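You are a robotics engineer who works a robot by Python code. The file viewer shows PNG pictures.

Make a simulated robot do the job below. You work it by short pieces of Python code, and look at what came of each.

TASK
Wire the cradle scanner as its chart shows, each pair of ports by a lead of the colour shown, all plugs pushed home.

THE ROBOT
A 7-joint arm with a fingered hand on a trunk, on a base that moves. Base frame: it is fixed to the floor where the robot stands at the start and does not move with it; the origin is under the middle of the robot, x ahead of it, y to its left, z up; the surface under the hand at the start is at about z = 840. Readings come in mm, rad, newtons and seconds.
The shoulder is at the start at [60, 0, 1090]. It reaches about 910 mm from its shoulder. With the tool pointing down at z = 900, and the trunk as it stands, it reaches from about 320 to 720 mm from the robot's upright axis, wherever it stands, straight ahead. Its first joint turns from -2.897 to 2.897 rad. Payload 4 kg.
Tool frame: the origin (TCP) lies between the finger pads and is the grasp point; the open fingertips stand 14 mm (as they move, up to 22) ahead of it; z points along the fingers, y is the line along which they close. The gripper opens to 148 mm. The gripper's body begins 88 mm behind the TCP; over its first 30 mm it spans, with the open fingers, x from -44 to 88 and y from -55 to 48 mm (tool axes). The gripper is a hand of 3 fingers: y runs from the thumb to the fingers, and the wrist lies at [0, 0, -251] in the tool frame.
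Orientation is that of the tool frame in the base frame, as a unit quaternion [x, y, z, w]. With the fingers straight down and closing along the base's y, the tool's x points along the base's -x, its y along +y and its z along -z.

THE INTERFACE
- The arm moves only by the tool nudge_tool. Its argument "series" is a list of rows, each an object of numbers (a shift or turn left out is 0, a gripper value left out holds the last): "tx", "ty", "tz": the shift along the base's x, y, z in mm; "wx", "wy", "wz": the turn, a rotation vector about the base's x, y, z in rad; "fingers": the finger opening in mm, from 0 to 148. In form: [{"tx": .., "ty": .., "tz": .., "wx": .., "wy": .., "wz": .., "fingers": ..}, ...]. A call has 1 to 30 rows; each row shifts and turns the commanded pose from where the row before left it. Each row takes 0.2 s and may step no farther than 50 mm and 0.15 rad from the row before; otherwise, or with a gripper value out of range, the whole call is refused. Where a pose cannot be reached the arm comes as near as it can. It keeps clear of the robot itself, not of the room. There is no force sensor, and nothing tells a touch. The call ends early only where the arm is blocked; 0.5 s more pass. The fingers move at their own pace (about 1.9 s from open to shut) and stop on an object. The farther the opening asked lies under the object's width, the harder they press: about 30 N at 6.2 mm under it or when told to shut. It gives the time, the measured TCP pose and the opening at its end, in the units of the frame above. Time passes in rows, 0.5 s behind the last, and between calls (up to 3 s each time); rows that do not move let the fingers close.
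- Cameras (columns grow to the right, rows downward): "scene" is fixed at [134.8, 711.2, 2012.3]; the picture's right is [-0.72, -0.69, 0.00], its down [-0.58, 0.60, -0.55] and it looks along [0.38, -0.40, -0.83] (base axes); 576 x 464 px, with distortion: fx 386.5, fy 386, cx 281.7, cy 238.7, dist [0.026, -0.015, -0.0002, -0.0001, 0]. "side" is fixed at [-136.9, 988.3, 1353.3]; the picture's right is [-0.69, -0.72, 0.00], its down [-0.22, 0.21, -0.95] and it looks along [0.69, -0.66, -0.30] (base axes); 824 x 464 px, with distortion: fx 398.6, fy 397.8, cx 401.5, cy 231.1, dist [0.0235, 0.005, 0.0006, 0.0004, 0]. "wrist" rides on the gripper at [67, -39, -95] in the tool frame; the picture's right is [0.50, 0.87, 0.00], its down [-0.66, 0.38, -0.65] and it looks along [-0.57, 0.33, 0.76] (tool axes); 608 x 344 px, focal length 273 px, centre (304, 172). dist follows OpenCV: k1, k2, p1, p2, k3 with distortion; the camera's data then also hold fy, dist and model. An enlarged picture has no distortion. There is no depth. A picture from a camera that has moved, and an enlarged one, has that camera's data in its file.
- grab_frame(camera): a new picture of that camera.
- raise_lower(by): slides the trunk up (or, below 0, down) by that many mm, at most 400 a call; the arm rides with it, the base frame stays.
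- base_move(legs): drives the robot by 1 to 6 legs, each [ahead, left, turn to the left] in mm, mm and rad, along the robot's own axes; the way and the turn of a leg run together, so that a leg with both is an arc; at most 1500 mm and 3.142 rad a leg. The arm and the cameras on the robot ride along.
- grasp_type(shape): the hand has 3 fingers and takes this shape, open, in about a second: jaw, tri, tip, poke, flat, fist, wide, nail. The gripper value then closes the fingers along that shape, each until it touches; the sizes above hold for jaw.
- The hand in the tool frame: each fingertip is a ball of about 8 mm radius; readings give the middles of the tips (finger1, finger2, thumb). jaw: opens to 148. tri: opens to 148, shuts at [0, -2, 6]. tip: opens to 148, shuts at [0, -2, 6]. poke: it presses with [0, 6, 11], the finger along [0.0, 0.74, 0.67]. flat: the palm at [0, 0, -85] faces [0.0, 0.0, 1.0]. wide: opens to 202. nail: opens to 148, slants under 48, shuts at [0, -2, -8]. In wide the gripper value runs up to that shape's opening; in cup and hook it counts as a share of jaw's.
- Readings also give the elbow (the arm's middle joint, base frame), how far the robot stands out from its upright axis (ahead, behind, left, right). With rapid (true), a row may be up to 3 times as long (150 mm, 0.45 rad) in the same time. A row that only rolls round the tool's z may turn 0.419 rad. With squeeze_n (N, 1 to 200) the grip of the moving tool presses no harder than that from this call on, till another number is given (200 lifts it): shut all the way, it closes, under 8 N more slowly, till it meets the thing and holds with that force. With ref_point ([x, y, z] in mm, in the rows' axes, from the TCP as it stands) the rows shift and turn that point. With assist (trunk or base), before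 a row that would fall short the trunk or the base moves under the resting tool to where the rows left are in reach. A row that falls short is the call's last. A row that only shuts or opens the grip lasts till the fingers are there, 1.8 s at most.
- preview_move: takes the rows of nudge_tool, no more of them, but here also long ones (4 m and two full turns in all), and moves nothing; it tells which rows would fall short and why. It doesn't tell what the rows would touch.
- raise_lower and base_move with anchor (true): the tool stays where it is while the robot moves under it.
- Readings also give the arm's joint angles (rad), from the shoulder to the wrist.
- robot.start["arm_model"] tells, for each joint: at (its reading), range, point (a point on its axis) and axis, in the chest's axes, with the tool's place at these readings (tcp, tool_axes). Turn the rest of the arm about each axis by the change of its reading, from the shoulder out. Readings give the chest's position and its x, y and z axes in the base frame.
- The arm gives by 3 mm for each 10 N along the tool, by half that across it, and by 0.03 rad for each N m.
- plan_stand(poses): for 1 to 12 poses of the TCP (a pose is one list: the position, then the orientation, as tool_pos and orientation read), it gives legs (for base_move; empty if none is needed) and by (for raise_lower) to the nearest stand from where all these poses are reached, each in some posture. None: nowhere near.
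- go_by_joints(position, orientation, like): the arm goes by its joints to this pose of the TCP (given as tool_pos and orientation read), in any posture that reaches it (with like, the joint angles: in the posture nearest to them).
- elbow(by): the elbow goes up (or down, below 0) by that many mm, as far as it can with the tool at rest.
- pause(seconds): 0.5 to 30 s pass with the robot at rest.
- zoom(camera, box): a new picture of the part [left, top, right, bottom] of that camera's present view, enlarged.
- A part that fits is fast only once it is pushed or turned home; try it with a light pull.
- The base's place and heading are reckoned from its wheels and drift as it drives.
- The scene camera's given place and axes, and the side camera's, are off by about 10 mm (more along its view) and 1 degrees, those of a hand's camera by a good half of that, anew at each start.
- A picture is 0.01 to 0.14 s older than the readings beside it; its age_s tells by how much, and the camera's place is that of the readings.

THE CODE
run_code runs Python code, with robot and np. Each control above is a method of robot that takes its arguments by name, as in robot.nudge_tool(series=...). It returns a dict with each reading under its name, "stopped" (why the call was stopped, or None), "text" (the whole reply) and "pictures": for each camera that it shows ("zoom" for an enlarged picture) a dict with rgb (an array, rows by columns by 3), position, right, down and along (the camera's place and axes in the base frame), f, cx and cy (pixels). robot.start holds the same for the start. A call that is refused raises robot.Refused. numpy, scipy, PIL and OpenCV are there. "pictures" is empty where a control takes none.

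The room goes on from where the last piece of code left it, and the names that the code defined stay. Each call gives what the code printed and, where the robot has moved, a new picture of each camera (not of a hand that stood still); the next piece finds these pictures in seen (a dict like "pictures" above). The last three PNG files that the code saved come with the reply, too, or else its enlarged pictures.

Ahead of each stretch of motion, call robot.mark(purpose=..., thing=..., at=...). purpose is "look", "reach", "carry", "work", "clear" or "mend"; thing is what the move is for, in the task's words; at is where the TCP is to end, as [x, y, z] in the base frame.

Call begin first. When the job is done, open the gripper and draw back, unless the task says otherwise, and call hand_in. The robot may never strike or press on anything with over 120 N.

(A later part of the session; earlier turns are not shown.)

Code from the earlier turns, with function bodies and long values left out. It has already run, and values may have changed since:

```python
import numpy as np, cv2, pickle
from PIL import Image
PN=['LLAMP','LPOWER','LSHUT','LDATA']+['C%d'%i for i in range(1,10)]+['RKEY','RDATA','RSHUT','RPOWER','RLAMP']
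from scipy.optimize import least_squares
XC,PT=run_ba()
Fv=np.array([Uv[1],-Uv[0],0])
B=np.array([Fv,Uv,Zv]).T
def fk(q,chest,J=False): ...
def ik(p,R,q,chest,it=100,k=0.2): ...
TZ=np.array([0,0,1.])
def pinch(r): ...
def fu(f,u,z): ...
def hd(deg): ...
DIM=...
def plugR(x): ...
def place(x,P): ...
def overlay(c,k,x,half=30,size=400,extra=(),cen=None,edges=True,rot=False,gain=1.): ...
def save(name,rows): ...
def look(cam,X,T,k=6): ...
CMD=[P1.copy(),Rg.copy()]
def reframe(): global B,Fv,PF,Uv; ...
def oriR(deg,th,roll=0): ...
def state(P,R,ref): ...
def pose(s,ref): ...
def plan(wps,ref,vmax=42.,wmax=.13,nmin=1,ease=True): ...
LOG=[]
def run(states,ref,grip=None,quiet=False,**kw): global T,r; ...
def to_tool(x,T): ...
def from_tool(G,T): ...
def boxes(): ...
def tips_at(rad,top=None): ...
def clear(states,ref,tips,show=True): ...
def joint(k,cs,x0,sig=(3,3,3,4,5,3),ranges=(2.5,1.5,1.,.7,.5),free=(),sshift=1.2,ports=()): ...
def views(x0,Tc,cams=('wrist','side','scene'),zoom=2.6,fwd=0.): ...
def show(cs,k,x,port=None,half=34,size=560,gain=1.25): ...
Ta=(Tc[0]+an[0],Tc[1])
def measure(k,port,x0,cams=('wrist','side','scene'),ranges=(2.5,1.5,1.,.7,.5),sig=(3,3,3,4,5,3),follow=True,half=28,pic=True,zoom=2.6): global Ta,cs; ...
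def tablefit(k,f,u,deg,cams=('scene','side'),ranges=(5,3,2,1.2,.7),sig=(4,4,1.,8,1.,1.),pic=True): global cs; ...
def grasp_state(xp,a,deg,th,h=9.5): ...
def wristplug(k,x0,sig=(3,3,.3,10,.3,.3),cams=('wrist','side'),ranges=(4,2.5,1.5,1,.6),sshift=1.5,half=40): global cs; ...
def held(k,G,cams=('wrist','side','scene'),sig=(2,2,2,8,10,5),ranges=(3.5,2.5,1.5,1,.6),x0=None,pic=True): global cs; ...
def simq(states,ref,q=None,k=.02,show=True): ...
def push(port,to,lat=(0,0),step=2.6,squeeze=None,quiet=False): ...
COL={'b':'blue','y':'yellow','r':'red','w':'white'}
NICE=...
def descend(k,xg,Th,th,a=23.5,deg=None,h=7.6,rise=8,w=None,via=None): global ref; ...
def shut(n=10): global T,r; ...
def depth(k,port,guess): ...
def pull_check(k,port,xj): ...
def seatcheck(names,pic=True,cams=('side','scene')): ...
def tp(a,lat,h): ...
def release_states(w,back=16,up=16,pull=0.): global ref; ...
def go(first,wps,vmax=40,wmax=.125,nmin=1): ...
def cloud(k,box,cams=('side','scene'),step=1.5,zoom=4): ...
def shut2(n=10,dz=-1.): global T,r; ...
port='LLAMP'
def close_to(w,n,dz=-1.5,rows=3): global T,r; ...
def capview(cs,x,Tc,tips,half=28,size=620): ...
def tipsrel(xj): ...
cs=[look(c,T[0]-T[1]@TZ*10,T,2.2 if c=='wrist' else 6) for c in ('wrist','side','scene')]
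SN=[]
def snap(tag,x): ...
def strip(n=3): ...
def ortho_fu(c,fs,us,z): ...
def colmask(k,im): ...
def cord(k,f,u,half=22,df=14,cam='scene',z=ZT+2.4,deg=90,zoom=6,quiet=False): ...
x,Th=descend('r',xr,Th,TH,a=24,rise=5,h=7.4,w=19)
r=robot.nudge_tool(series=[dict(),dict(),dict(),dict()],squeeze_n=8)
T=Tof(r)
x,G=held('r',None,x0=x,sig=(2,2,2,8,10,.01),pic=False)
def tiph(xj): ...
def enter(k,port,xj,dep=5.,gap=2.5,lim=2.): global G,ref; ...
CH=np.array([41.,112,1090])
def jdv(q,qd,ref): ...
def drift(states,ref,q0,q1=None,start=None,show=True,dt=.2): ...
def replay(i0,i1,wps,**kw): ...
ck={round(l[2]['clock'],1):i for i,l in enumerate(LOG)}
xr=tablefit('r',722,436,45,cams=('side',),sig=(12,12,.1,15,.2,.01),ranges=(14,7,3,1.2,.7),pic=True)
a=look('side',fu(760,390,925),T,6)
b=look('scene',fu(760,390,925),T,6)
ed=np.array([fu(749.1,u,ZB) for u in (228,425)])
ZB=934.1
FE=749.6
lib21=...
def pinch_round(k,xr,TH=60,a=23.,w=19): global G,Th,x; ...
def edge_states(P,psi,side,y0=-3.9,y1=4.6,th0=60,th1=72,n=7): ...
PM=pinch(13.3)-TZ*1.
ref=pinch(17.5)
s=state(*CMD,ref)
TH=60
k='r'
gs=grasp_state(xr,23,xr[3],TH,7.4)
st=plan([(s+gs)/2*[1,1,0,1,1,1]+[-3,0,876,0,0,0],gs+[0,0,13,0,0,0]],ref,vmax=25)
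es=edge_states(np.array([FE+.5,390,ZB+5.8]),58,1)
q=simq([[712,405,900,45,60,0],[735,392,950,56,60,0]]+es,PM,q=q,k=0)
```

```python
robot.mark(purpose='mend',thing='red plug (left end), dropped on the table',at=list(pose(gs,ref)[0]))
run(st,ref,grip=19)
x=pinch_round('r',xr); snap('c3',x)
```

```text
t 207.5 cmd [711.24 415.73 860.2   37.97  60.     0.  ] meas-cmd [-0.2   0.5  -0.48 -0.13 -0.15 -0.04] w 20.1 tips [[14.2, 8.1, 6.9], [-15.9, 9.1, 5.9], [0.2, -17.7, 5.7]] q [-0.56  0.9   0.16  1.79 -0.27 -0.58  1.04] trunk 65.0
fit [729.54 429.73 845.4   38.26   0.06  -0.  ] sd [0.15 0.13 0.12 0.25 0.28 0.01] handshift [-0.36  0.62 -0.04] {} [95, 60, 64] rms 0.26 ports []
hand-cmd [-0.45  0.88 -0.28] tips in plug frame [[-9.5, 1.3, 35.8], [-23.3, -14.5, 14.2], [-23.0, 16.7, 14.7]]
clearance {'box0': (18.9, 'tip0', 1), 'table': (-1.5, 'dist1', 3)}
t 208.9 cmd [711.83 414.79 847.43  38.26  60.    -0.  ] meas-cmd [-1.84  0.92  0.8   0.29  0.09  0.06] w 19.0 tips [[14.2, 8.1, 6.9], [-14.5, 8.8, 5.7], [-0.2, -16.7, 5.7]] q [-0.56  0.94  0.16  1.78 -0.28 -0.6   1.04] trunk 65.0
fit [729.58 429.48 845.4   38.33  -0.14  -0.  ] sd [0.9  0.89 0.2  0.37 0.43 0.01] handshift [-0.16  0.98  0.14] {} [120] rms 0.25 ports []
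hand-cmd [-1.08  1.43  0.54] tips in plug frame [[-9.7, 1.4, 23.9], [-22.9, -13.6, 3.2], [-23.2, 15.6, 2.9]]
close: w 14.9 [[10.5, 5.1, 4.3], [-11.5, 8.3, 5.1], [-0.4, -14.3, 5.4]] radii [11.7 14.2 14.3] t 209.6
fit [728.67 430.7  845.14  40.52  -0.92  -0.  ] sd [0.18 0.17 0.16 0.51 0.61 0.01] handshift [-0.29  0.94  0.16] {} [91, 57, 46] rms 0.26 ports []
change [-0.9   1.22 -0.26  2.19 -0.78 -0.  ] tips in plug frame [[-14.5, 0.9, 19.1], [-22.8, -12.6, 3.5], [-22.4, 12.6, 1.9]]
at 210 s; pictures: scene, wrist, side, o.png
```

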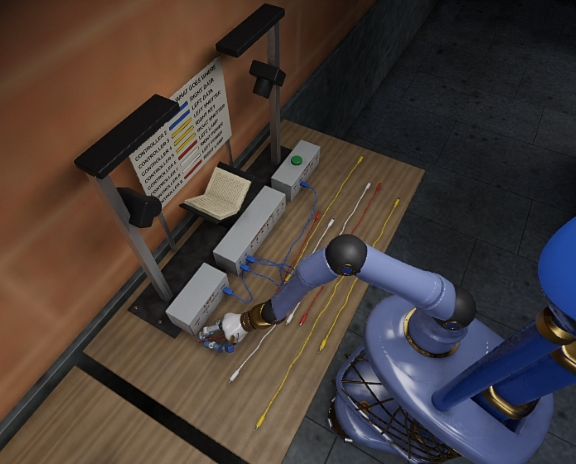

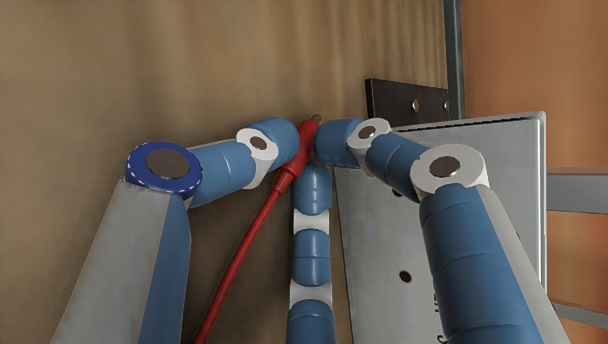

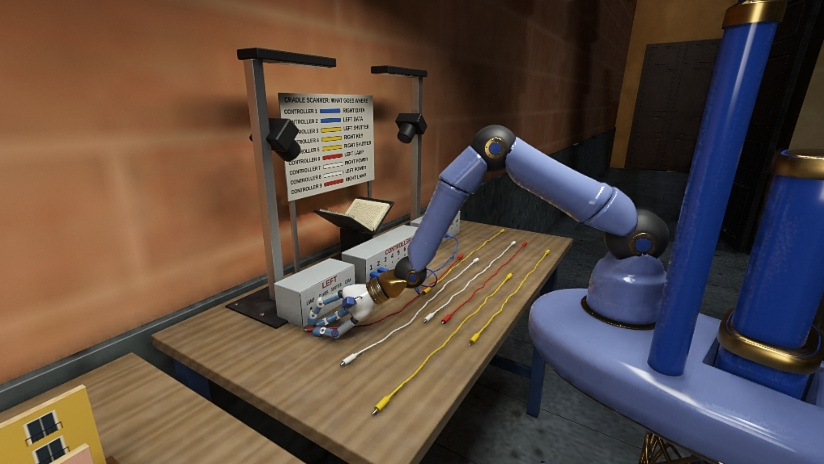

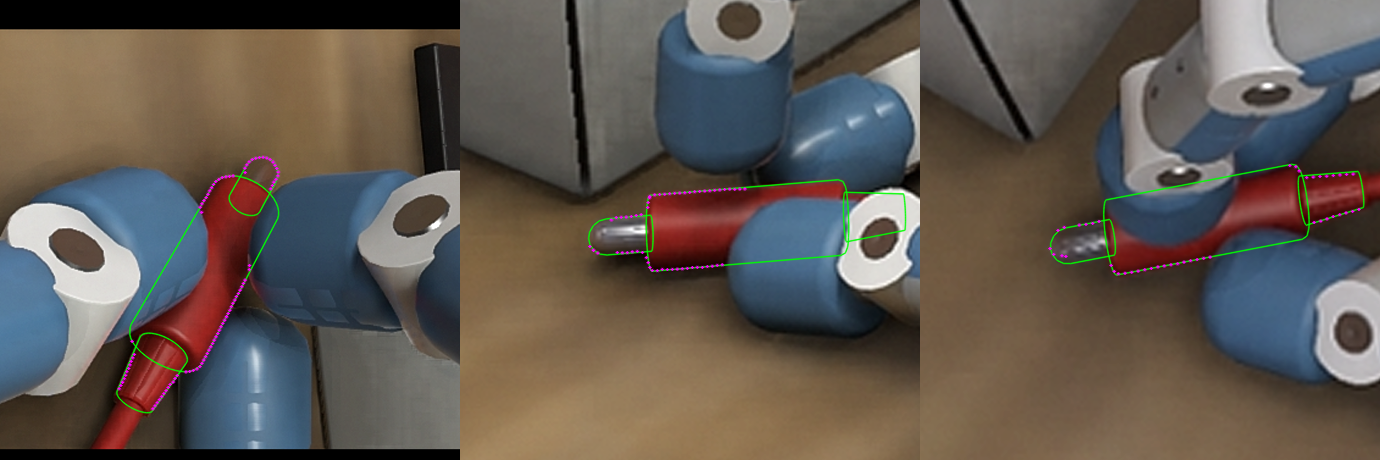

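```python
lib22='''
import io,contextlib
def axis_of(x): return B.T@plugR(x)[:,0]
def spun(x,a,dyaw=0,dpit=0):
    P=x[:3]-a*axis_of(x); y=np.r_[x[:3],x[3]+dyaw,x[4]+dpit,0]; y[:3]=P+a*axis_of(y); return y
def hunt(k,x0s,Tc=None,cams=('wrist','side','scene'),pic=True,sshift=1.):
    """fit the held plug from several first guesses, on one set of pictures"""
    global cs,Ta
    Tc=Tc or ((CMD[0]+T[0])/2,T[1]); cs=views(x0s[len(x0s)//2],Tc,cams,zoom=2.4,fwd=-4); best=None
    for x0 in x0s:
        with contextlib.redirect_stdout(io.StringIO()) as o: x_,tip,dh=joint(k,cs,x0,sig=(3,3,3,8,10,.01),ranges=(3.5,2.5,1.5,1,.6),sshift=sshift)
        sc=sum(len(c['edges']) for c in cs)*(1.-float(o.getvalue().split('rms ')[1].split()[0]))
        if best is None or sc>best[0]: best=(sc,x_)
    x_,tip,dh=joint(k,cs,best[1],sig=(3,3,3,8,10,.01),ranges=(1.5,1,.6),sshift=sshift); x_[5]=0
    Ta=(Tc[0]+dh,Tc[1]); t=tiph(x_); n=sum(len(c['edges']) for c in cs)
    mid=(t[1]+t[2])/2; nh=np.cross([1,0,0],t[2]-t[1]); nh/=np.linalg.norm(nh); y=-mid@nh
    print('tips in plug frame',t.round(1).tolist(),'a %.1f y %.1f'%(-mid[0],y),'hand-cmd',B.T@(Ta[0]-CMD[0]))
    if pic: show(cs,k,x_,half=36,size=460)
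    return x_,-mid[0],y,n
def press_on_edge(xj,a,y,side,xi=1.5,y1=5.,th1=73,n=7):
    global ref
    ref=PM; s=state(*CMD,ref); P=xj[:3]-a*axis_of(xj); psi=xj[3]
    lf=B.T@hd(psi+90); up_=np.array([0,0,1.]); nh=lambda ro:up_*np.cos(np.radians(ro))-lf*np.sin(np.radians(ro))
    off=s[:3]-(P-y*nh(s[5]))
    Pt=np.array([FE+xi*np.cos(np.radians(psi)),P[1],ZB+5.8]); st=[]
    st.append(np.r_[Pt+[0,0,max((P[2]-Pt[2])*.3,0)]-y*nh(s[5])+off,s[3:]])
    for t in np.linspace(0,1,n)[1:]:
        yy=y+(y1-y)*t; ro=s[5]+(-side*30-s[5])*t
        st.append(np.r_[Pt-yy*nh(ro)+off,s[3],s[4]+(th1-s[4])*t,ro])
    return st,Pt
'''
open('lib22.py','w').write(lib22); exec(lib22)
a0=22.6; ref=G[0]-a0*G[1][:,0]; s=state(*CMD,ref); print(s)
tg=np.array([FE+.7,376,ZB+5.8+5.5,59,68,-14])
st=plan([s+[-1,-4,28,3,0,0],[717,397,934,50,65,-6],[736,382,951,57,68,-13],tg],ref,vmax=34,wmax=.13); print(len(st)); clear(st,ref,r['fingertips'])
print('nose',[tuple(np.round(from_tool(G,pose(s_,ref))[[0,2]])) for s_ in st]); q=simq(st[::2]+[st[-1]],ref,k=0)
```

```text
[712.37 414.71 845.44  38.26  60.    -0.  ]
8
clearance {'table': (7.5, 'dist1', 0), 'box0': (6.2, 'tip2', 7)}
nose [(np.float64(729.0), np.float64(853.0)), (np.float64(728.0), np.float64(873.0)), (np.float64(728.0), np.float64(902.0)), (np.float64(730.0), np.float64(930.0)), (np.float64(735.0), np.float64(946.0)), (np.float64(745.0), np.float64(953.0)), (np.float64(757.0), np.float64(950.0)), (np.float64(761.0), np.float64(948.0))]
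[[39.04 60.   -0.54  0.92  0.17  1.79 -0.31 -0.59  1.05  0.  ]
 [44.75 61.55 -0.42  0.83  0.25  1.82 -0.54 -0.54  1.12  0.  ]
 [53.03 66.58 -0.29  0.79  0.3   1.81 -0.82 -0.6   1.13  0.  ]
 [58.56 68.   -0.22  0.85  0.33  1.7  -1.08 -0.62  1.2   0.  ]
 [59.   68.   -0.21  0.87  0.33  1.68 -1.11 -0.62  1.22  0.  ]]
at 210 s; pictures: none, as the robot has not moved
```

```python
robot.mark(purpose='carry',thing='red plug to the LEFT box top edge, to deepen the grip',at=list(pose(tg,ref)[0]))
run(st,ref,squeeze_n=4.5)
x0=from_tool(G,CMD); x0[5]=0; x0[2]-=1
xj,a,y,n=hunt('r',[spun(x0,a0,0,p) for p in (-8,0,8,16)],pic=False); snap('air',xj)
if n>90 and y>-9:
    st,Pt=press_on_edge(xj,a,y,1); print(np.array(st))
    run(st,ref,squeeze_n=2.5)
    x0=np.r_[Pt+a*(B.T@hd(xj[3])),xj[3],0,0]
    xj,a,y,n=hunt('r',[spun(x0,a,0,p) for p in (0,8,16)],pic=False); snap('edge',xj)
save('o',[[overlay(c[j],'r',x_,half=34,size=460,gain=1.2,cen=place(x_,np.array([[-14.,0,0]]))[0]) for j in range(3)] for _,x_,c in SN[-2:]])
```

```text
t 211.6 cmd [750.3 376.  945.4  59.   68.  -14. ] meas-cmd [ 0.82 -0.88 -0.47  0.06 -0.12 -0.13] w 13.8 tips [[10.0, 6.2, 3.8], [-10.1, 7.2, 4.8], [-0.4, -14.3, 5.4]] q [-0.22  0.87  0.31  1.67 -1.11 -0.63  1.24] trunk 65.0
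fit [761.67 395.47 947.65  61.49  11.9    0.  ] sd [0.23 0.21 0.18 0.85 0.77 0.01] handshift [-0.28  0.01 -0.58] {} [73, 44, 32] rms 0.19 ports []
tips in plug frame [[-13.6, 5.1, 19.8], [-22.2, -9.1, 8.5], [-23.3, 13.0, 0.4]] a 22.7 y -4.8 hand-cmd [ 0.12 -0.42 -0.82]
[[748.37 376.04 945.83  59.    68.   -14.  ]
 [748.59 375.92 943.28  59.    68.83 -16.67]
 [748.94 375.73 941.69  59.    69.67 -19.33]
 [749.42 375.47 940.15  59.    70.5  -22.  ]
 [750.03 375.14 938.66  59.    71.33 -24.67]
 [750.75 374.75 937.24  59.    72.17 -27.33]
 [751.59 374.29 935.89  59.    73.   -30.  ]]
t 213.5 cmd [751.59 374.29 935.89  59.    73.   -30.  ] meas-cmd [-1.61 -0.14  3.26  0.27  0.09 -0.33] w 14.2 tips [[10.0, 6.2, 3.8], [-9.8, 8.9, 6.6], [0.4, -13.6, 4.9]] q [-0.28  0.92  0.24  1.72 -0.88 -0.82  0.76] trunk 65.0
fit [762.08 394.99 940.45  60.51   0.3   -0.  ] sd [0.22 0.2  0.16 1.18 0.59 0.01] handshift [-0.42  0.4   0.72] {} [59, 64, 25] rms 0.22 ports []
tips in plug frame [[-19.0, 8.8, 13.6], [-21.4, -9.7, 6.0], [-23.3, 10.6, -7.9]] a 22.4 y 0.5 hand-cmd [-1.25  0.32  2.34]
at 213 s; pictures: scene, wrist, side, o.png
```

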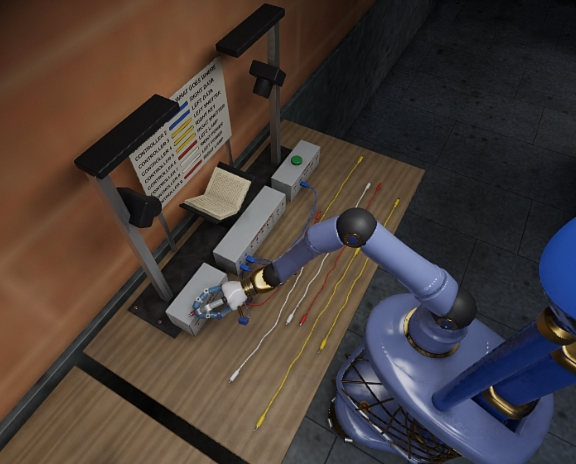

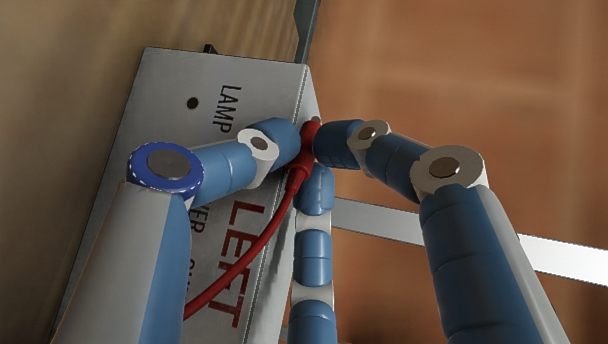

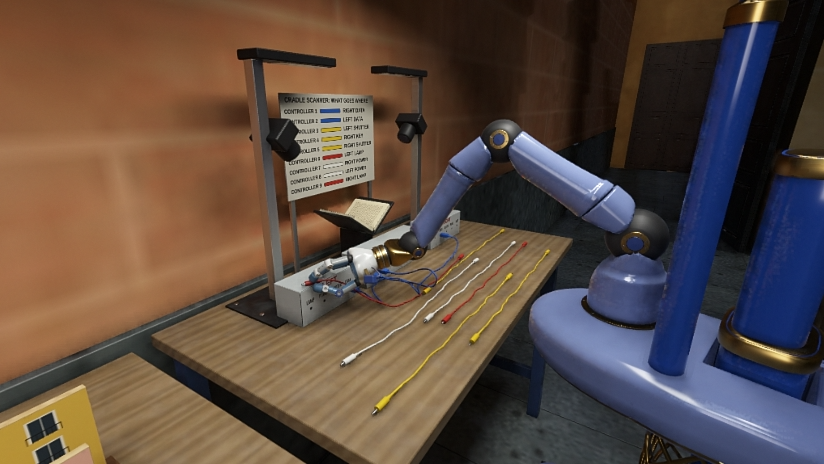

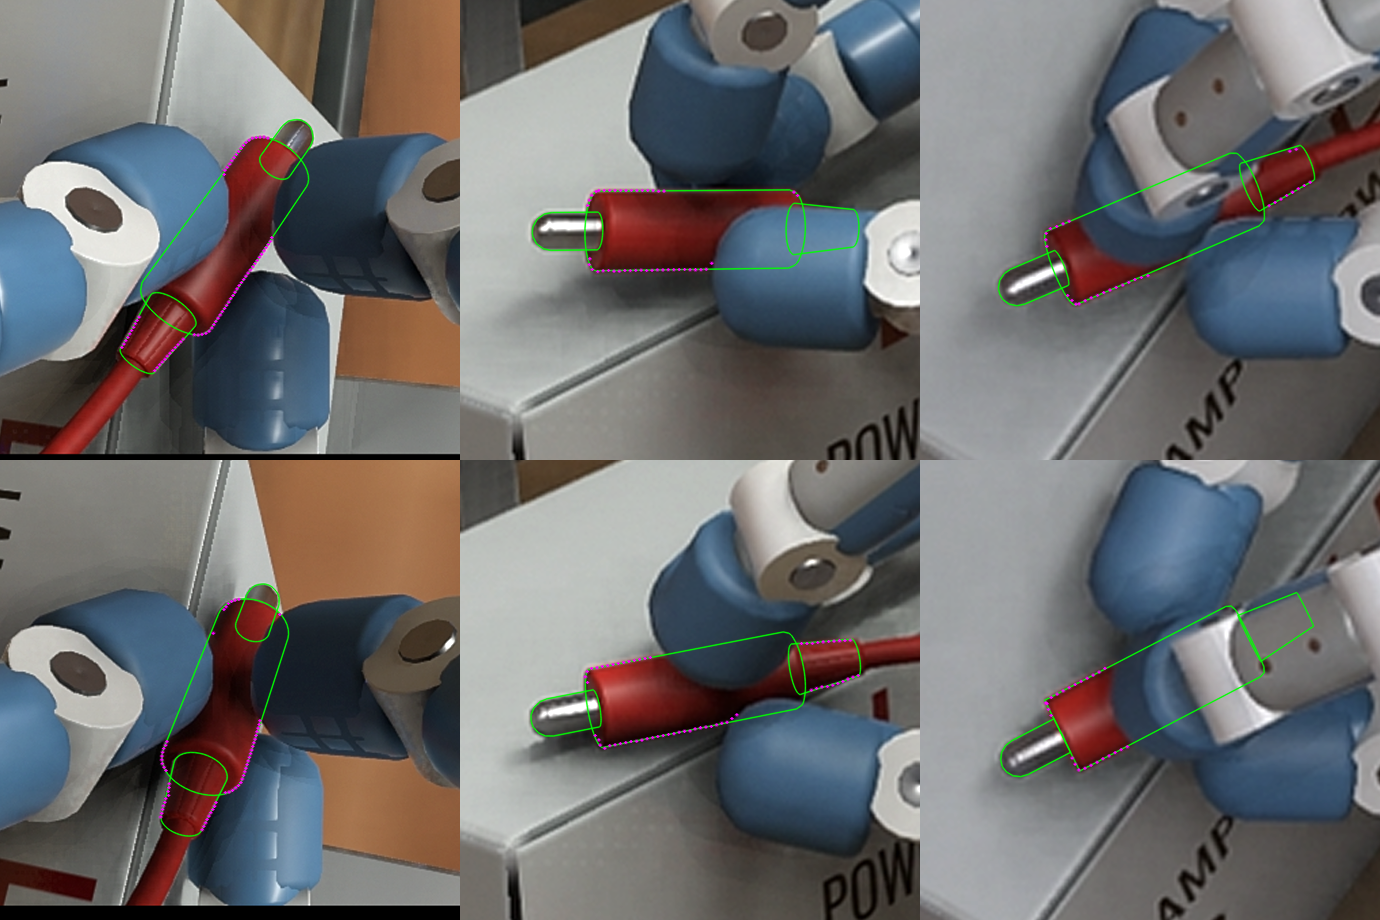

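```python
s=state(*CMD,ref)
run([s+[-1.2,0,0.3,0,0,0],s+[-1.2,0,0,0,0,0],s+[-1.0,0,-.8,0,0,0],s+[-1.0,0,-.8,0,0,0]],ref,squeeze_n=1.0)
xj,a,y,n=hunt('r',[spun(xj,a,0,p) for p in (0,8)]); snap('edge2',xj); print('P',xj[:3]-a*axis_of(xj))
```

```text
t 214.8 cmd [750.59 374.29 935.09  59.    73.   -30.  ] meas-cmd [-0.41 -1.44  1.16  0.06  0.13 -0.33] w 12.1 tips [[11.1, 7.3, 4.7], [-11.3, 7.7, 6.2], [0.5, -14.3, 5.9]] q [-0.28  0.92  0.24  1.73 -0.87 -0.83  0.76] trunk 65.0
fit [760.9  395.16 942.57  57.26   6.61   0.  ] sd [0.23 0.21 0.17 1.15 0.54 0.01] handshift [-1.12  0.05 -0.03] {} [76, 65, 21] rms 0.35 ports []
tips in plug frame [[-17.9, 7.3, 12.1], [-22.6, -12.3, 2.2], [-25.3, 8.9, -10.7]] a 24.0 y 4.5 hand-cmd [-1.34 -0.67  0.53]
P [748.03 375.15 939.81]
at 215 s; pictures: scene, wrist, side, o.png
```

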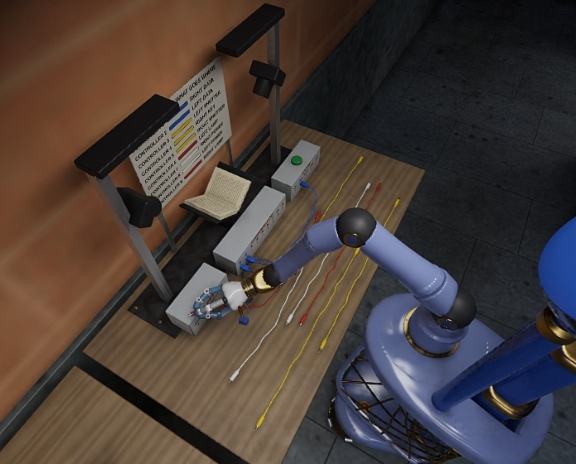

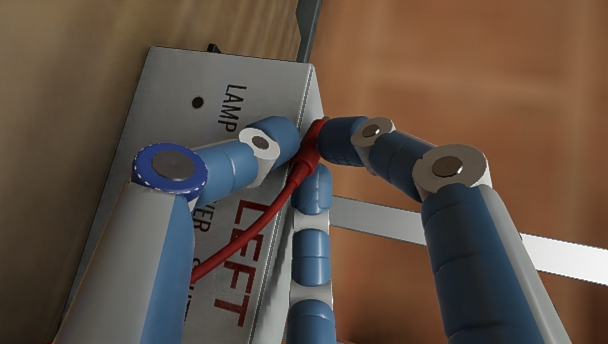

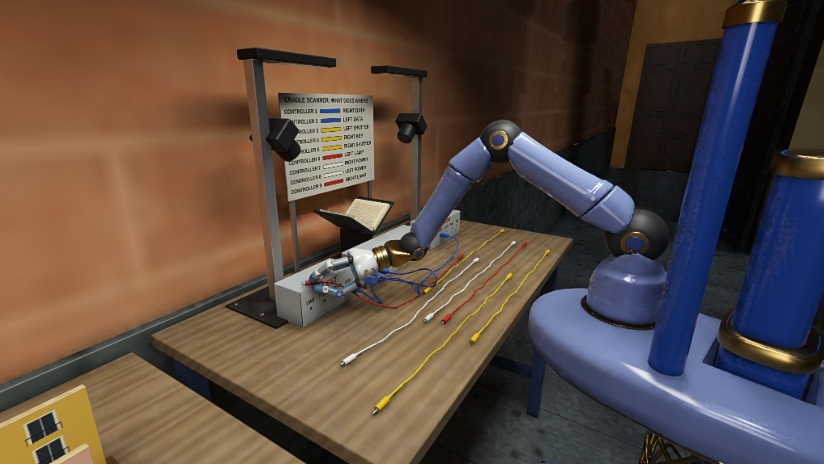

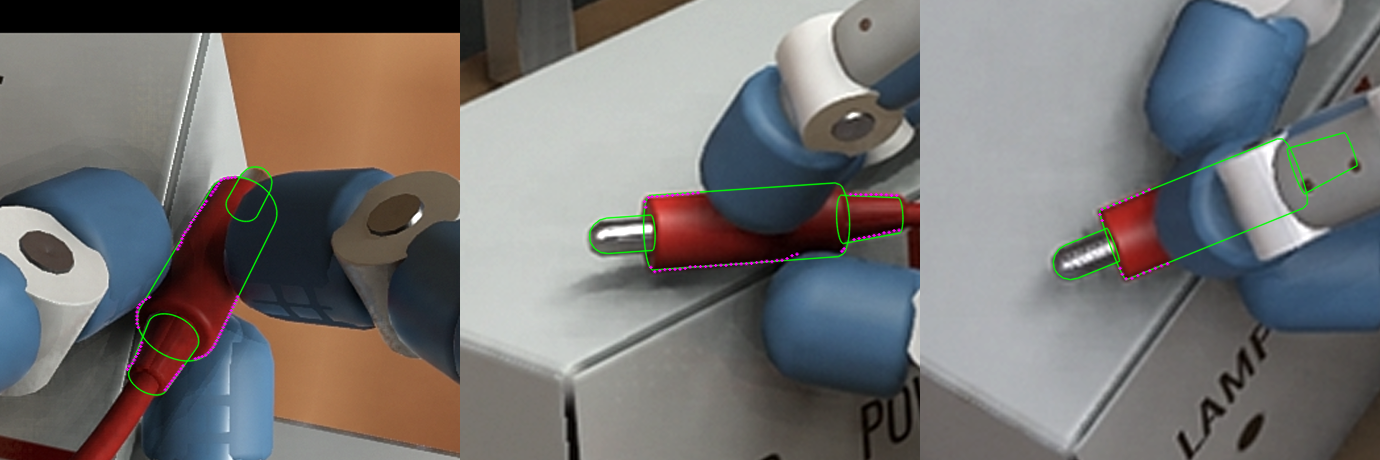

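```python
G=to_tool(xj,Ta); s=state(*CMD,ref)
st=go([s+[-.3,0,.5,0,0,0],s+[-.5,0,1,0,0,0]],[s+[-6,0,9,-2,2,6],s+[-36,8,6,-20,6,26]],vmax=20,wmax=.12); print(len(st)); clear(st,ref,r['fingertips'])
robot.mark(purpose='carry',thing='red plug to LEFT LAMP',at=list(PT[port]-Fv*40))
run(st,ref,grip=0,squeeze_n=6)
x0=from_tool(G,CMD); x0[5]=0
xj,a,y,n=hunt('r',[spun(x0,a,0,p) for p in (-20,-10,0)]); snap('tri',xj); print('rel lean',state(*CMD,ref)[4]-xj[4],'rel yaw',xj[3]-state(*CMD,ref)[3])
```

```text
10
clearance {'box0': (-0.4, 'tip2', 0)}
t 217.1 cmd [714.59 382.29 941.09  39.    79.    -4.  ] meas-cmd [-0.33 -0.23  0.45  0.06  0.11 -0.04] w 12.8 tips [[10.0, 6.3, 5.4], [-10.1, 7.0, 5.4], [0.0, -13.1, 4.3]] q [-0.28  0.88  0.37  1.96 -0.37 -0.96  0.83] trunk 65.0
fit [733.94 395.78 948.07  34.28   3.77   0.  ] sd [0.15 0.13 0.12 0.4  0.36 0.01] handshift [ 0.57 -0.08 -0.09] {} [69, 65, 61] rms 0.20 ports []
tips in plug frame [[-18.8, 0.5, 12.5], [-22.0, -11.5, -3.3], [-25.4, 10.6, -5.8]] a 23.7 y 4.6 hand-cmd [ 0.4  -0.2   0.13]
rel lean 75.22963816555081 rel yaw -4.721613743973833
at 217 s; pictures: scene, wrist, side, o.png
```

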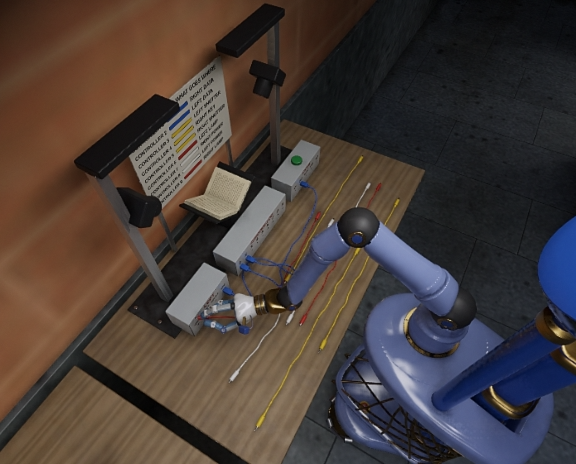

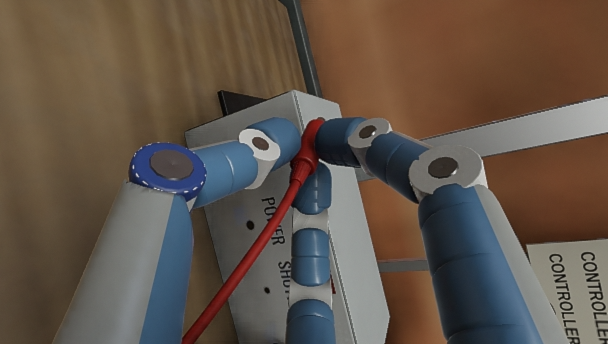

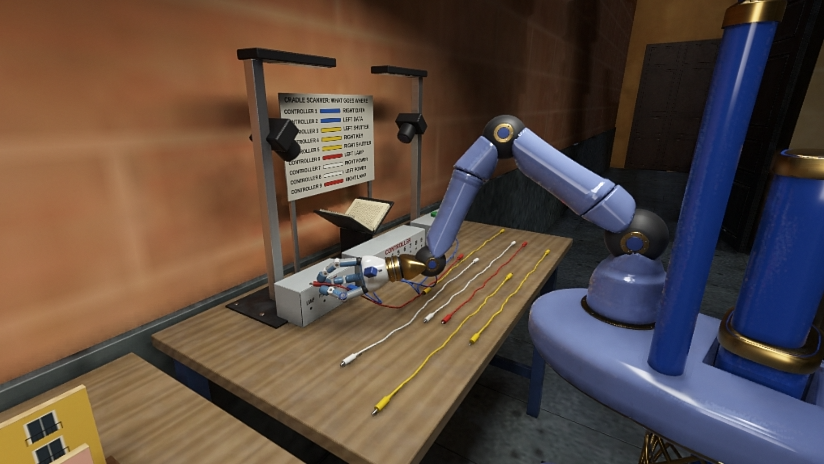

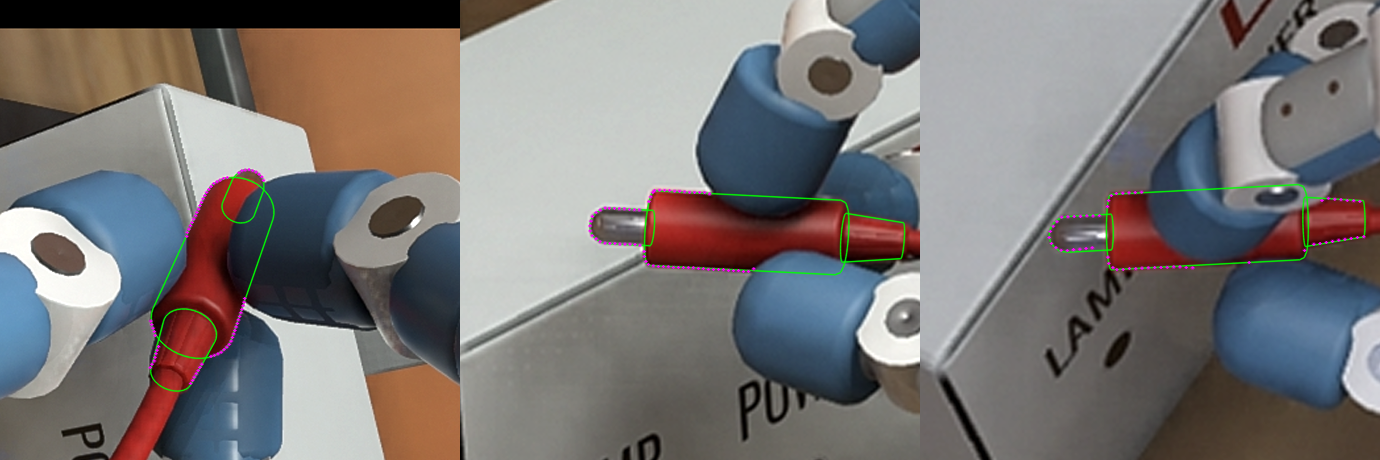

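```python
G=to_tool(xj,CMD); ref=G[0]
def hs_round(G,tg,roll=0.):
    """hand state that lays the round plug along tg with the hand rolled so"""
    d=B@axis_of(np.r_[tg[:5],0]); f_=lambda p:(oriR(p[0],p[1],roll)@G[1][:,0]-d)
    p=least_squares(f_,[tg[3],72.]).x; return np.r_[tg[:3],p,roll]
hs=hs_round(G,np.r_[PF[port]-[DIM[k]['Lp']+8,0,0],-2,0,0]); print(hs)
st=plan([[724,396,925,22,77,0],[725,395,890,5,hs[4],0],hs],ref,vmax=24,wmax=.11); print(len(st)); clear(st,ref,r['fingertips']); q=simq(st[::3]+[st[-1]],ref,k=0)
run(st,ref)
xj=measure(k,port,np.r_[from_tool(G,CMD)[:5],0],sig=(3,3,3,8,8,.01),ranges=(3,2,1.5,1,.7,.5)); tipsrel(xj)
```

```text
[731.6  394.69 879.08   2.96  75.55   0.  ]
9
clearance {'table': (17.1, 'fing2', 8)}
[[37.46 78.8  -0.29  0.88  0.37  1.97 -0.32 -0.97  0.81  0.  ]
 [22.22 77.02 -0.44  0.91  0.4   1.99  0.15 -1.1   0.68  0.  ]
 [ 5.54 75.56 -0.6   1.03  0.43  1.84  0.58 -1.24  0.56  0.  ]
 [ 2.96 75.55 -0.62  1.08  0.43  1.78  0.63 -1.26  0.54  0.  ]]
t 219.4 cmd [731.6  394.69 879.08   2.96  75.55   0.  ] meas-cmd [ 0.39  0.37  0.17  0.08  0.24 -0.17] w 12.8 tips [[10.0, 6.3, 5.4], [-10.1, 7.0, 5.4], [0.0, -13.1, 4.3]] q [-0.64  1.08  0.41  1.77  0.63 -1.25  0.55] trunk 65.0
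anchor [-0.54  1.8   0.03] sd [0.33 0.16 0.13] corr 0.99 2037
fit [731.84 398.53 878.08   3.93  -2.14  -0.  ] sd [0.2  0.15 0.18 0.41 0.4  0.01] handshift [ 0.27 -0.25  0.19] {} [68, 36, 40] rms 0.28 ports []
front-port [-17.26   3.84  -1.  ] tip-port [-7.79  4.49 -1.35] hand-cmd [-0.27  1.55  0.23]
tips in plug frame [[-20.1, -0.2, 12.9], [-23.8, -10.8, -3.8], [-24.8, 11.7, -4.9]]
at 219 s; pictures: scene, wrist, side, o.png
```

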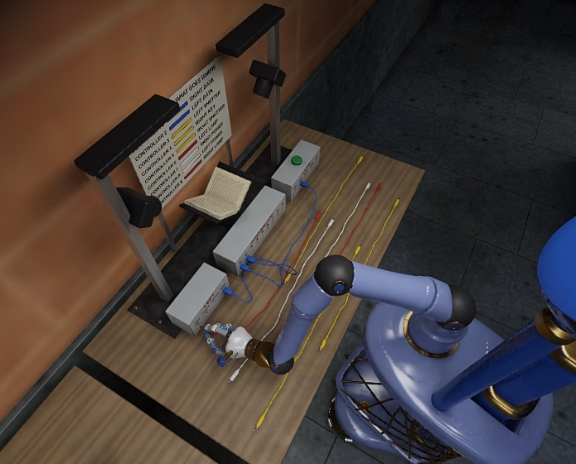

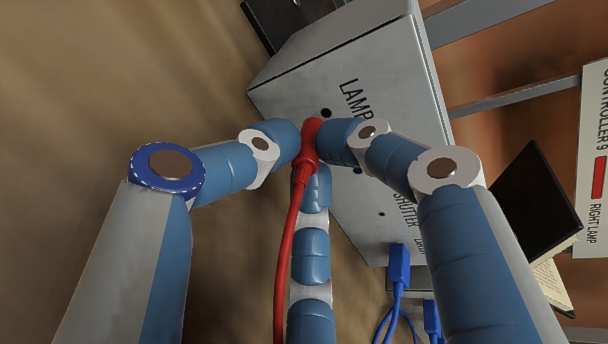

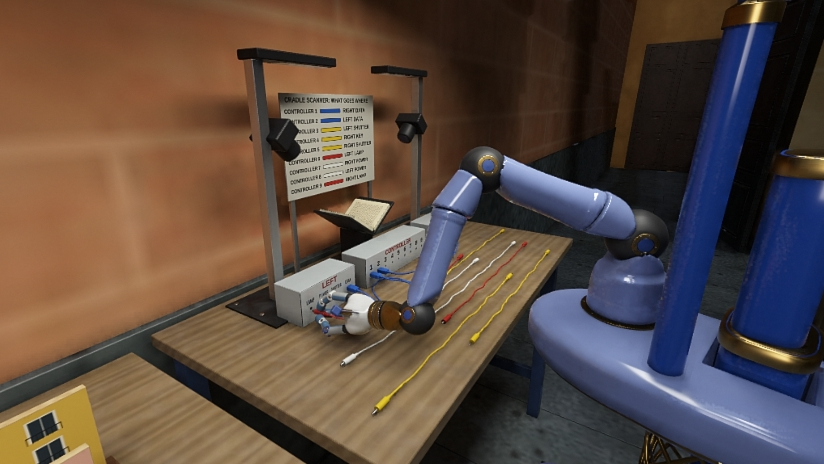

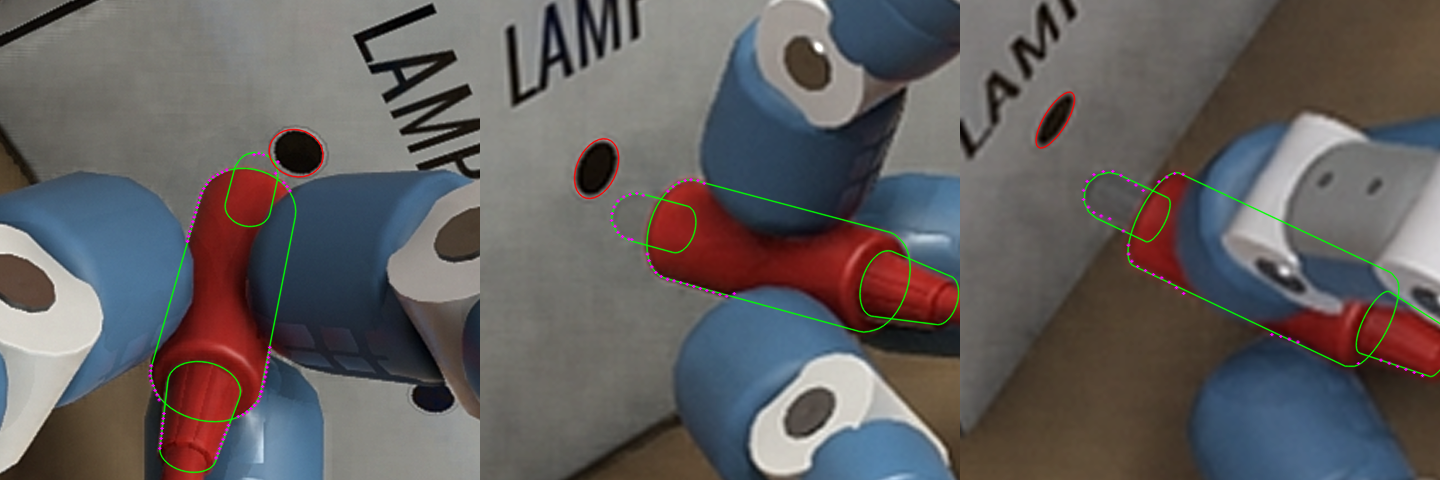

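```python
lib23='''
def hs_round(G,tg,roll=0.):
    d=B@axis_of(np.r_[tg[:5],0]); f_=lambda p:(oriR(p[0],p[1],roll)@G[1][:,0]-d)
    p=least_squares(f_,[tg[3],72.]).x; return np.r_[tg[:3],p,roll]
def tip_err(k,port,xj): return xj[:3]+DIM[k]['Lp']*axis_of(xj)-PF[port]
def align_round(k,port,xj,gap=2.5,squeeze=None,pit=0.,roll=None):
    global G,ref
    G=to_tool(np.r_[xj[:5],0],CMD); ref=G[0]; Lp=DIM[k]['Lp']; s=state(*CMD,ref)
    hs=hs_round(G,np.r_[PF[port]-[Lp+gap,0,Lp*np.radians(pit)],0,pit,0],s[5] if roll is None else roll)
    robot.mark(purpose='work',thing='%s plug into %s'%(COL[k],NICE[port]),at=list(pose(hs,ref)[0]+Fv*(Lp+gap)))
    st=plan([hs],ref,vmax=6,wmax=.05,nmin=3); run(st,ref,**({'squeeze_n':squeeze} if squeeze else {}))
    x_=measure(k,port,np.r_[from_tool(G,CMD)[:5],0],sig=(2,2,2,5,5,.01),ranges=(2.5,1.5,1.,.7,.5)); tipsrel(x_)
    G=to_tool(np.r_[x_[:5],0],CMD); ref=G[0]
    return x_
'''
open('lib23.py','w').write(lib23); exec(lib23)
xj=align_round(k,port,xj,squeeze=13)
```

```text
t 220.6 cmd [737.1  394.69 879.08  -0.96  77.69   0.  ] meas-cmd [-0.84  0.6   0.19  0.15  0.03 -0.26] w 11.4 tips [[8.9, 6.3, 3.9], [-9.0, 6.7, 5.0], [0.4, -11.8, 5.4]] q [-0.67  1.12  0.41  1.71  0.69 -1.31  0.53] trunk 65.0
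anchor [-0.9   1.49 -0.07] sd [0.38 0.2  0.13] corr 0.99 2033
fit [736.   394.56 878.95  -0.52   0.33   0.  ] sd [0.2  0.15 0.18 0.37 0.35 0.01] handshift [ 0.06  0.01 -0.14] {} [67, 33, 39] rms 0.22 ports []
front-port [-13.09  -0.13  -0.13] tip-port [-3.59 -0.22 -0.08] hand-cmd [-0.84  1.5  -0.21]
tips in plug frame [[-21.2, -0.8, 12.1], [-23.5, -10.1, -3.1], [-23.3, 10.6, -4.3]]
at 221 s; pictures: scene, wrist, side, o.png
```

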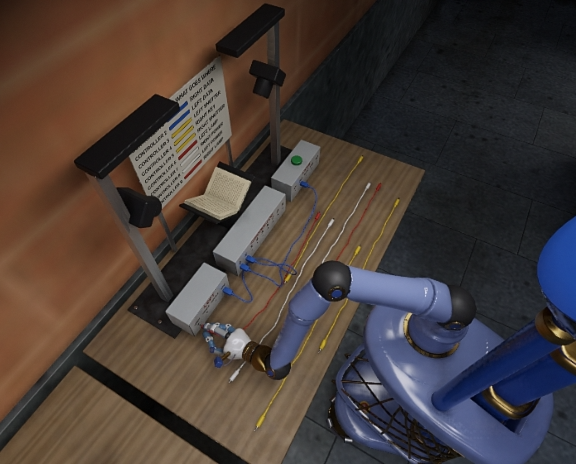

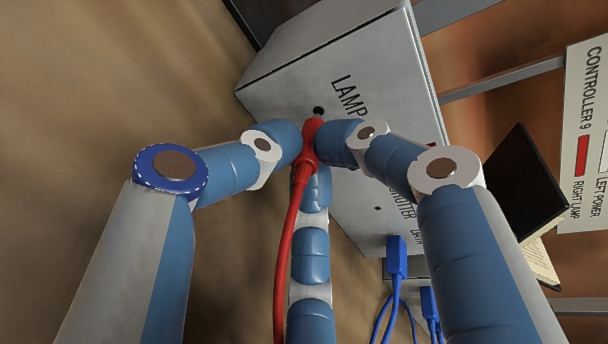

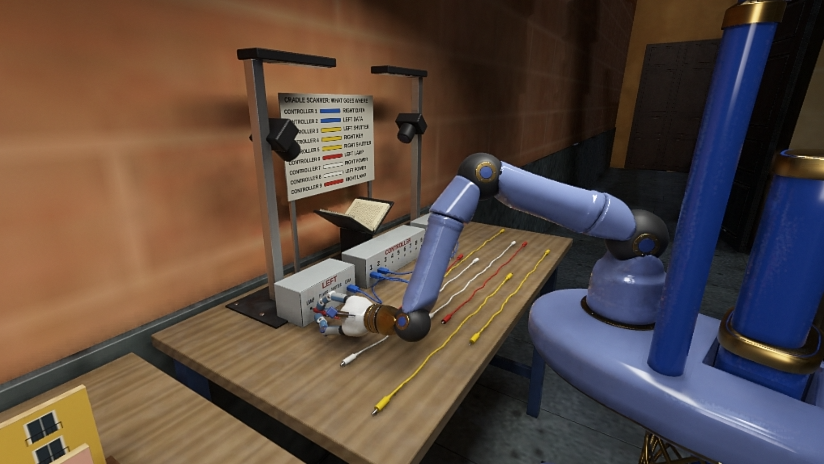

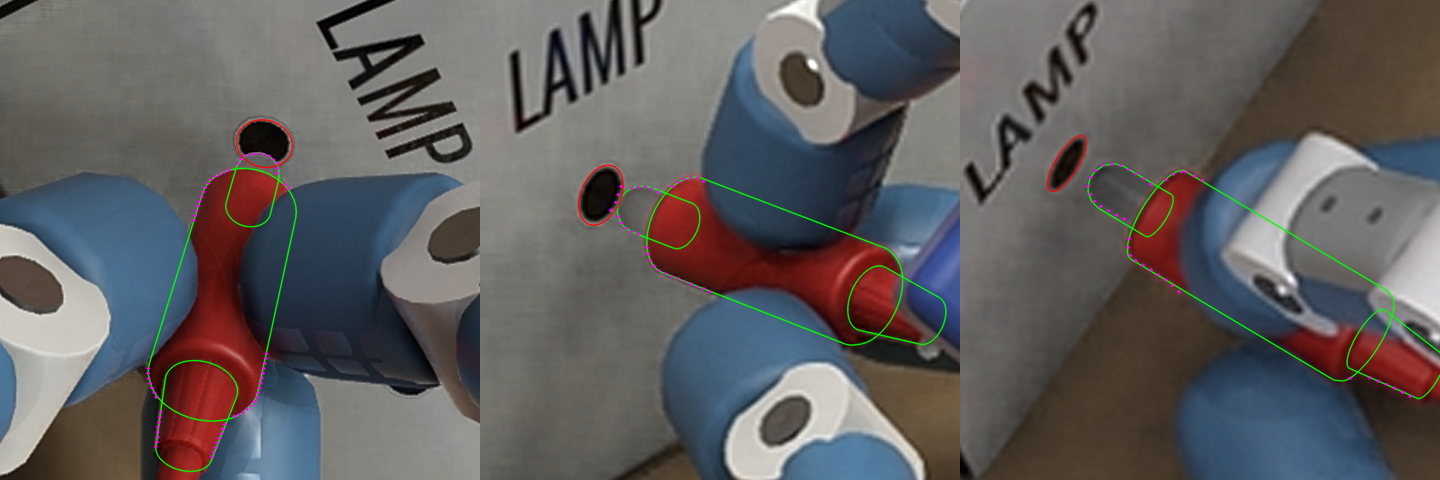

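```python
import os
import re
src={}
for i in range(1,24):
    t=open(f'lib{i}.py').read()
    for m in re.finditer(r'^def (\w+)\(.*?(?=^\S|\Z)',t,flags=re.S|re.M):
        pass
    # split by top-level defs
    parts=re.split(r'(?m)^(?=def |class )',t)
    for p in parts:
        m=re.match(r'def (\w+)',p)
        if m: src[m.group(1)]=(i,p)
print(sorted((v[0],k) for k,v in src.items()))
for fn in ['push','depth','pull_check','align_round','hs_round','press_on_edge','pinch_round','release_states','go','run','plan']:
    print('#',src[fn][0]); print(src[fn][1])
```

```text
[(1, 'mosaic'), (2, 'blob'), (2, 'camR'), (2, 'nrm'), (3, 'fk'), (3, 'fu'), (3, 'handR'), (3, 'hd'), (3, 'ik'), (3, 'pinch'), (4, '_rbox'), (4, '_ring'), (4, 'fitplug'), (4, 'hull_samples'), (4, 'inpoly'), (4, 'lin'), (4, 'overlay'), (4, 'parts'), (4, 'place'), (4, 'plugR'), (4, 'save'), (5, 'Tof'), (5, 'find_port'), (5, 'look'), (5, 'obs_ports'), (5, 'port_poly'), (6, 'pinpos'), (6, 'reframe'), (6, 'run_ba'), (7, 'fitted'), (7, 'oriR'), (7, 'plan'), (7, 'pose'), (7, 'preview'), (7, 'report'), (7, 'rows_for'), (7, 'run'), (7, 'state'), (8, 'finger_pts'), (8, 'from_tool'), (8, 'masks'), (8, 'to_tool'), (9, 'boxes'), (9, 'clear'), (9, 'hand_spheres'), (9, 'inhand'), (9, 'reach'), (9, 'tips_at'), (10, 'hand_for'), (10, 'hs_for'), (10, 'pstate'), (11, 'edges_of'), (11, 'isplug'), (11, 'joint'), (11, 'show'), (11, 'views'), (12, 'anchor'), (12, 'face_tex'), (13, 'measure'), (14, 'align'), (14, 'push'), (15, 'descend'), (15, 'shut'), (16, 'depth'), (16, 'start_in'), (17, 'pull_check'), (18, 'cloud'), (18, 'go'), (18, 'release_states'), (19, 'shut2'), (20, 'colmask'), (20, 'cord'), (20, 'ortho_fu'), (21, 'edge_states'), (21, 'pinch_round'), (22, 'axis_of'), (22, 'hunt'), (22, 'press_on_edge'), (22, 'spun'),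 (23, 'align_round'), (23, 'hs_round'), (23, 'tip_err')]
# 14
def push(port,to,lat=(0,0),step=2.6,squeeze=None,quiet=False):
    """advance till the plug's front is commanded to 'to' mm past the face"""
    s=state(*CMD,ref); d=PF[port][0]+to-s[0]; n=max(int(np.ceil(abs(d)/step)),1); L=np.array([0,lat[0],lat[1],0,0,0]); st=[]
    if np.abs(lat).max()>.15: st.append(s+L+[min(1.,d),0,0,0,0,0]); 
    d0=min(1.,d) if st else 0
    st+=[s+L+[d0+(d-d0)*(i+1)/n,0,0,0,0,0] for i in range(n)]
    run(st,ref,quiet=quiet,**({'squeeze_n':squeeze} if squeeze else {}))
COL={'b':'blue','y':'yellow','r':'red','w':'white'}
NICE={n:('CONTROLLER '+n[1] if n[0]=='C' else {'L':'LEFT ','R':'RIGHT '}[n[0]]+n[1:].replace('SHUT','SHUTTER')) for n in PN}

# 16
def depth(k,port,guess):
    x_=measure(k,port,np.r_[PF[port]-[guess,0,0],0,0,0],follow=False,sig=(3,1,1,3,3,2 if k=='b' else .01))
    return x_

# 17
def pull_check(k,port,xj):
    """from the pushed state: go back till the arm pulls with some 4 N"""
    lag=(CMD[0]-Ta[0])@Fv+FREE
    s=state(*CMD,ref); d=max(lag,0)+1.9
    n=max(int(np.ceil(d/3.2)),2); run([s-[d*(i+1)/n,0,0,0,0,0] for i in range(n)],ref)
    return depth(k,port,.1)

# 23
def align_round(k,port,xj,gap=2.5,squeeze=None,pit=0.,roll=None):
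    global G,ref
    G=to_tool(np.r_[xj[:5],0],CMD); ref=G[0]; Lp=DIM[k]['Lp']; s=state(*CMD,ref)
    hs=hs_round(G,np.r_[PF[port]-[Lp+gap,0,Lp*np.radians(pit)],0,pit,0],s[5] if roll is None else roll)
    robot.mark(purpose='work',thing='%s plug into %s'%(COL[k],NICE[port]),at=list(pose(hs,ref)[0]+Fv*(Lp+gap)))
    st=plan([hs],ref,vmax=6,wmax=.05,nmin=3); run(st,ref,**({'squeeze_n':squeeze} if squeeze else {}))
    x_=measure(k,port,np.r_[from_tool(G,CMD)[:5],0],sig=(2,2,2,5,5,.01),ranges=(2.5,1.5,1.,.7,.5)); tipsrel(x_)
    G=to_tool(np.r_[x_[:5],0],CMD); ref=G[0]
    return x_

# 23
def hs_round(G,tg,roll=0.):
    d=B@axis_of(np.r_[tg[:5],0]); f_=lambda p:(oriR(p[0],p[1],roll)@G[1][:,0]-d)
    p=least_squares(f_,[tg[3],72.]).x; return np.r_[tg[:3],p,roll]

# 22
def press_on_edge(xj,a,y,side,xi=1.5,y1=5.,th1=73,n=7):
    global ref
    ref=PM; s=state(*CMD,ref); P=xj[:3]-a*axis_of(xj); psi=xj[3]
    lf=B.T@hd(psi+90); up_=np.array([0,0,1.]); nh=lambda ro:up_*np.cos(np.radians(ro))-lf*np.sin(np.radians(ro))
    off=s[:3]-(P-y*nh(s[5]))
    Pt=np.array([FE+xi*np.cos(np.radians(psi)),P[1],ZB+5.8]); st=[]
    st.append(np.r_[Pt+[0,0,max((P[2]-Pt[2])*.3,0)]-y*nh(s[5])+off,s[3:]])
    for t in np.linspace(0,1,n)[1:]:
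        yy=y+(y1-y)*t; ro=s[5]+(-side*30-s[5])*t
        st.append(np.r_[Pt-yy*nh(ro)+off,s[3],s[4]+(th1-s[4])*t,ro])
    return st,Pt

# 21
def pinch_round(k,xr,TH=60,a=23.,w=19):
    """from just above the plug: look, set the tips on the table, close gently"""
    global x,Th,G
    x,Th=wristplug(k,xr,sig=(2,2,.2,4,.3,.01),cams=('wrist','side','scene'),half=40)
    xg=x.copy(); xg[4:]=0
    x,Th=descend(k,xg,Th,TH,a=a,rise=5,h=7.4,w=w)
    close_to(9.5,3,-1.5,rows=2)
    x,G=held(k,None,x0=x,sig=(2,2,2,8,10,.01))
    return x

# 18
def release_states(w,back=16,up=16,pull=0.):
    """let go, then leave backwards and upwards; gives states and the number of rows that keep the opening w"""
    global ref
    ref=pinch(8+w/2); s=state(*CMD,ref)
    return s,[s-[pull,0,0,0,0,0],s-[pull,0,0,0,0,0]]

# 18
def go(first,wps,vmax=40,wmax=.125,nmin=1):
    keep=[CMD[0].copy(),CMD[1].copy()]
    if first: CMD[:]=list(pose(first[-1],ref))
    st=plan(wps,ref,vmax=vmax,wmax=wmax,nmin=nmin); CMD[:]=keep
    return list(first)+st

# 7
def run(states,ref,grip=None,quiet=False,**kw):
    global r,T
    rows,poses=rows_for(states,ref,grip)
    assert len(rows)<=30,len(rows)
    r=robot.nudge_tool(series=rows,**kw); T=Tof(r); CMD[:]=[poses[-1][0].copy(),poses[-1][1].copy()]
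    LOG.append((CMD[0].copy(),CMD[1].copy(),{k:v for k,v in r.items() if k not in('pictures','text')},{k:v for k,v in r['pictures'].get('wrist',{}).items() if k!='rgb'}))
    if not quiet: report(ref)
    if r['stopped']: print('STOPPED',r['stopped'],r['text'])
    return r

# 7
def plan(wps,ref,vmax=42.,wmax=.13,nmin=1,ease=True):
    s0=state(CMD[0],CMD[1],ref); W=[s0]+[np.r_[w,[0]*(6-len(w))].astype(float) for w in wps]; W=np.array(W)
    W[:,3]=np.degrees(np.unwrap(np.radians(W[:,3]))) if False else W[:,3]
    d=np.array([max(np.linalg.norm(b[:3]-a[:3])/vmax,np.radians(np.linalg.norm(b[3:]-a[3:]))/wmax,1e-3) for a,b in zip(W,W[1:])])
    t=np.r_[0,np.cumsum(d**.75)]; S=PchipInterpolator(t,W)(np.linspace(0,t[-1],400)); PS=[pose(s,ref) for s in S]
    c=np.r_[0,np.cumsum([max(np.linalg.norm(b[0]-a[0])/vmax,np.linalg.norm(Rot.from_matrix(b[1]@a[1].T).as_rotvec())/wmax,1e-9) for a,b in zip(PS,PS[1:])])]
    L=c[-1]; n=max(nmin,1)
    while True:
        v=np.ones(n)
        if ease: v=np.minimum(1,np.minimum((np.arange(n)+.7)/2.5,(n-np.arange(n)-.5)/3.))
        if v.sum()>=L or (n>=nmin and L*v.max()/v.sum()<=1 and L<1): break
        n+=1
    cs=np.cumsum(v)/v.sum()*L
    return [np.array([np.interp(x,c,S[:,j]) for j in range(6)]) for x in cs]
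at 221 s; pictures: none, as the robot has not moved
```

```python
k='r';port='LLAMP'
robot.mark(purpose='work',thing='red plug into LEFT LAMP',at=list(CMD[0]+Fv*15))
push(port,-2.5)
xj=depth(k,port,3.5); tipsrel(xj)
```

```text
t 221.8 cmd [746.6  394.56 878.95  -0.96  77.69   0.  ] meas-cmd [-3.19 -0.2   0.76  0.12 -0.04 -0.23] w 11.5 tips [[9.8, 5.3, 3.8], [-9.0, 6.0, 5.4], [0.4, -11.8, 5.4]] q [-0.66  1.12  0.41  1.69  0.69 -1.28  0.52] trunk 65.0
Traceback (most recent call last):
  File "code162", line 4, in <module>
    xj=depth(k,port,3.5); tipsrel(xj)
  File "code37", line 45, in plugmask
    for P in parts(k):
             ~~~~~^^^
TypeError: 'list' object is not callable
at 222 s; pictures: scene, wrist, side, 780_zoom.png
```

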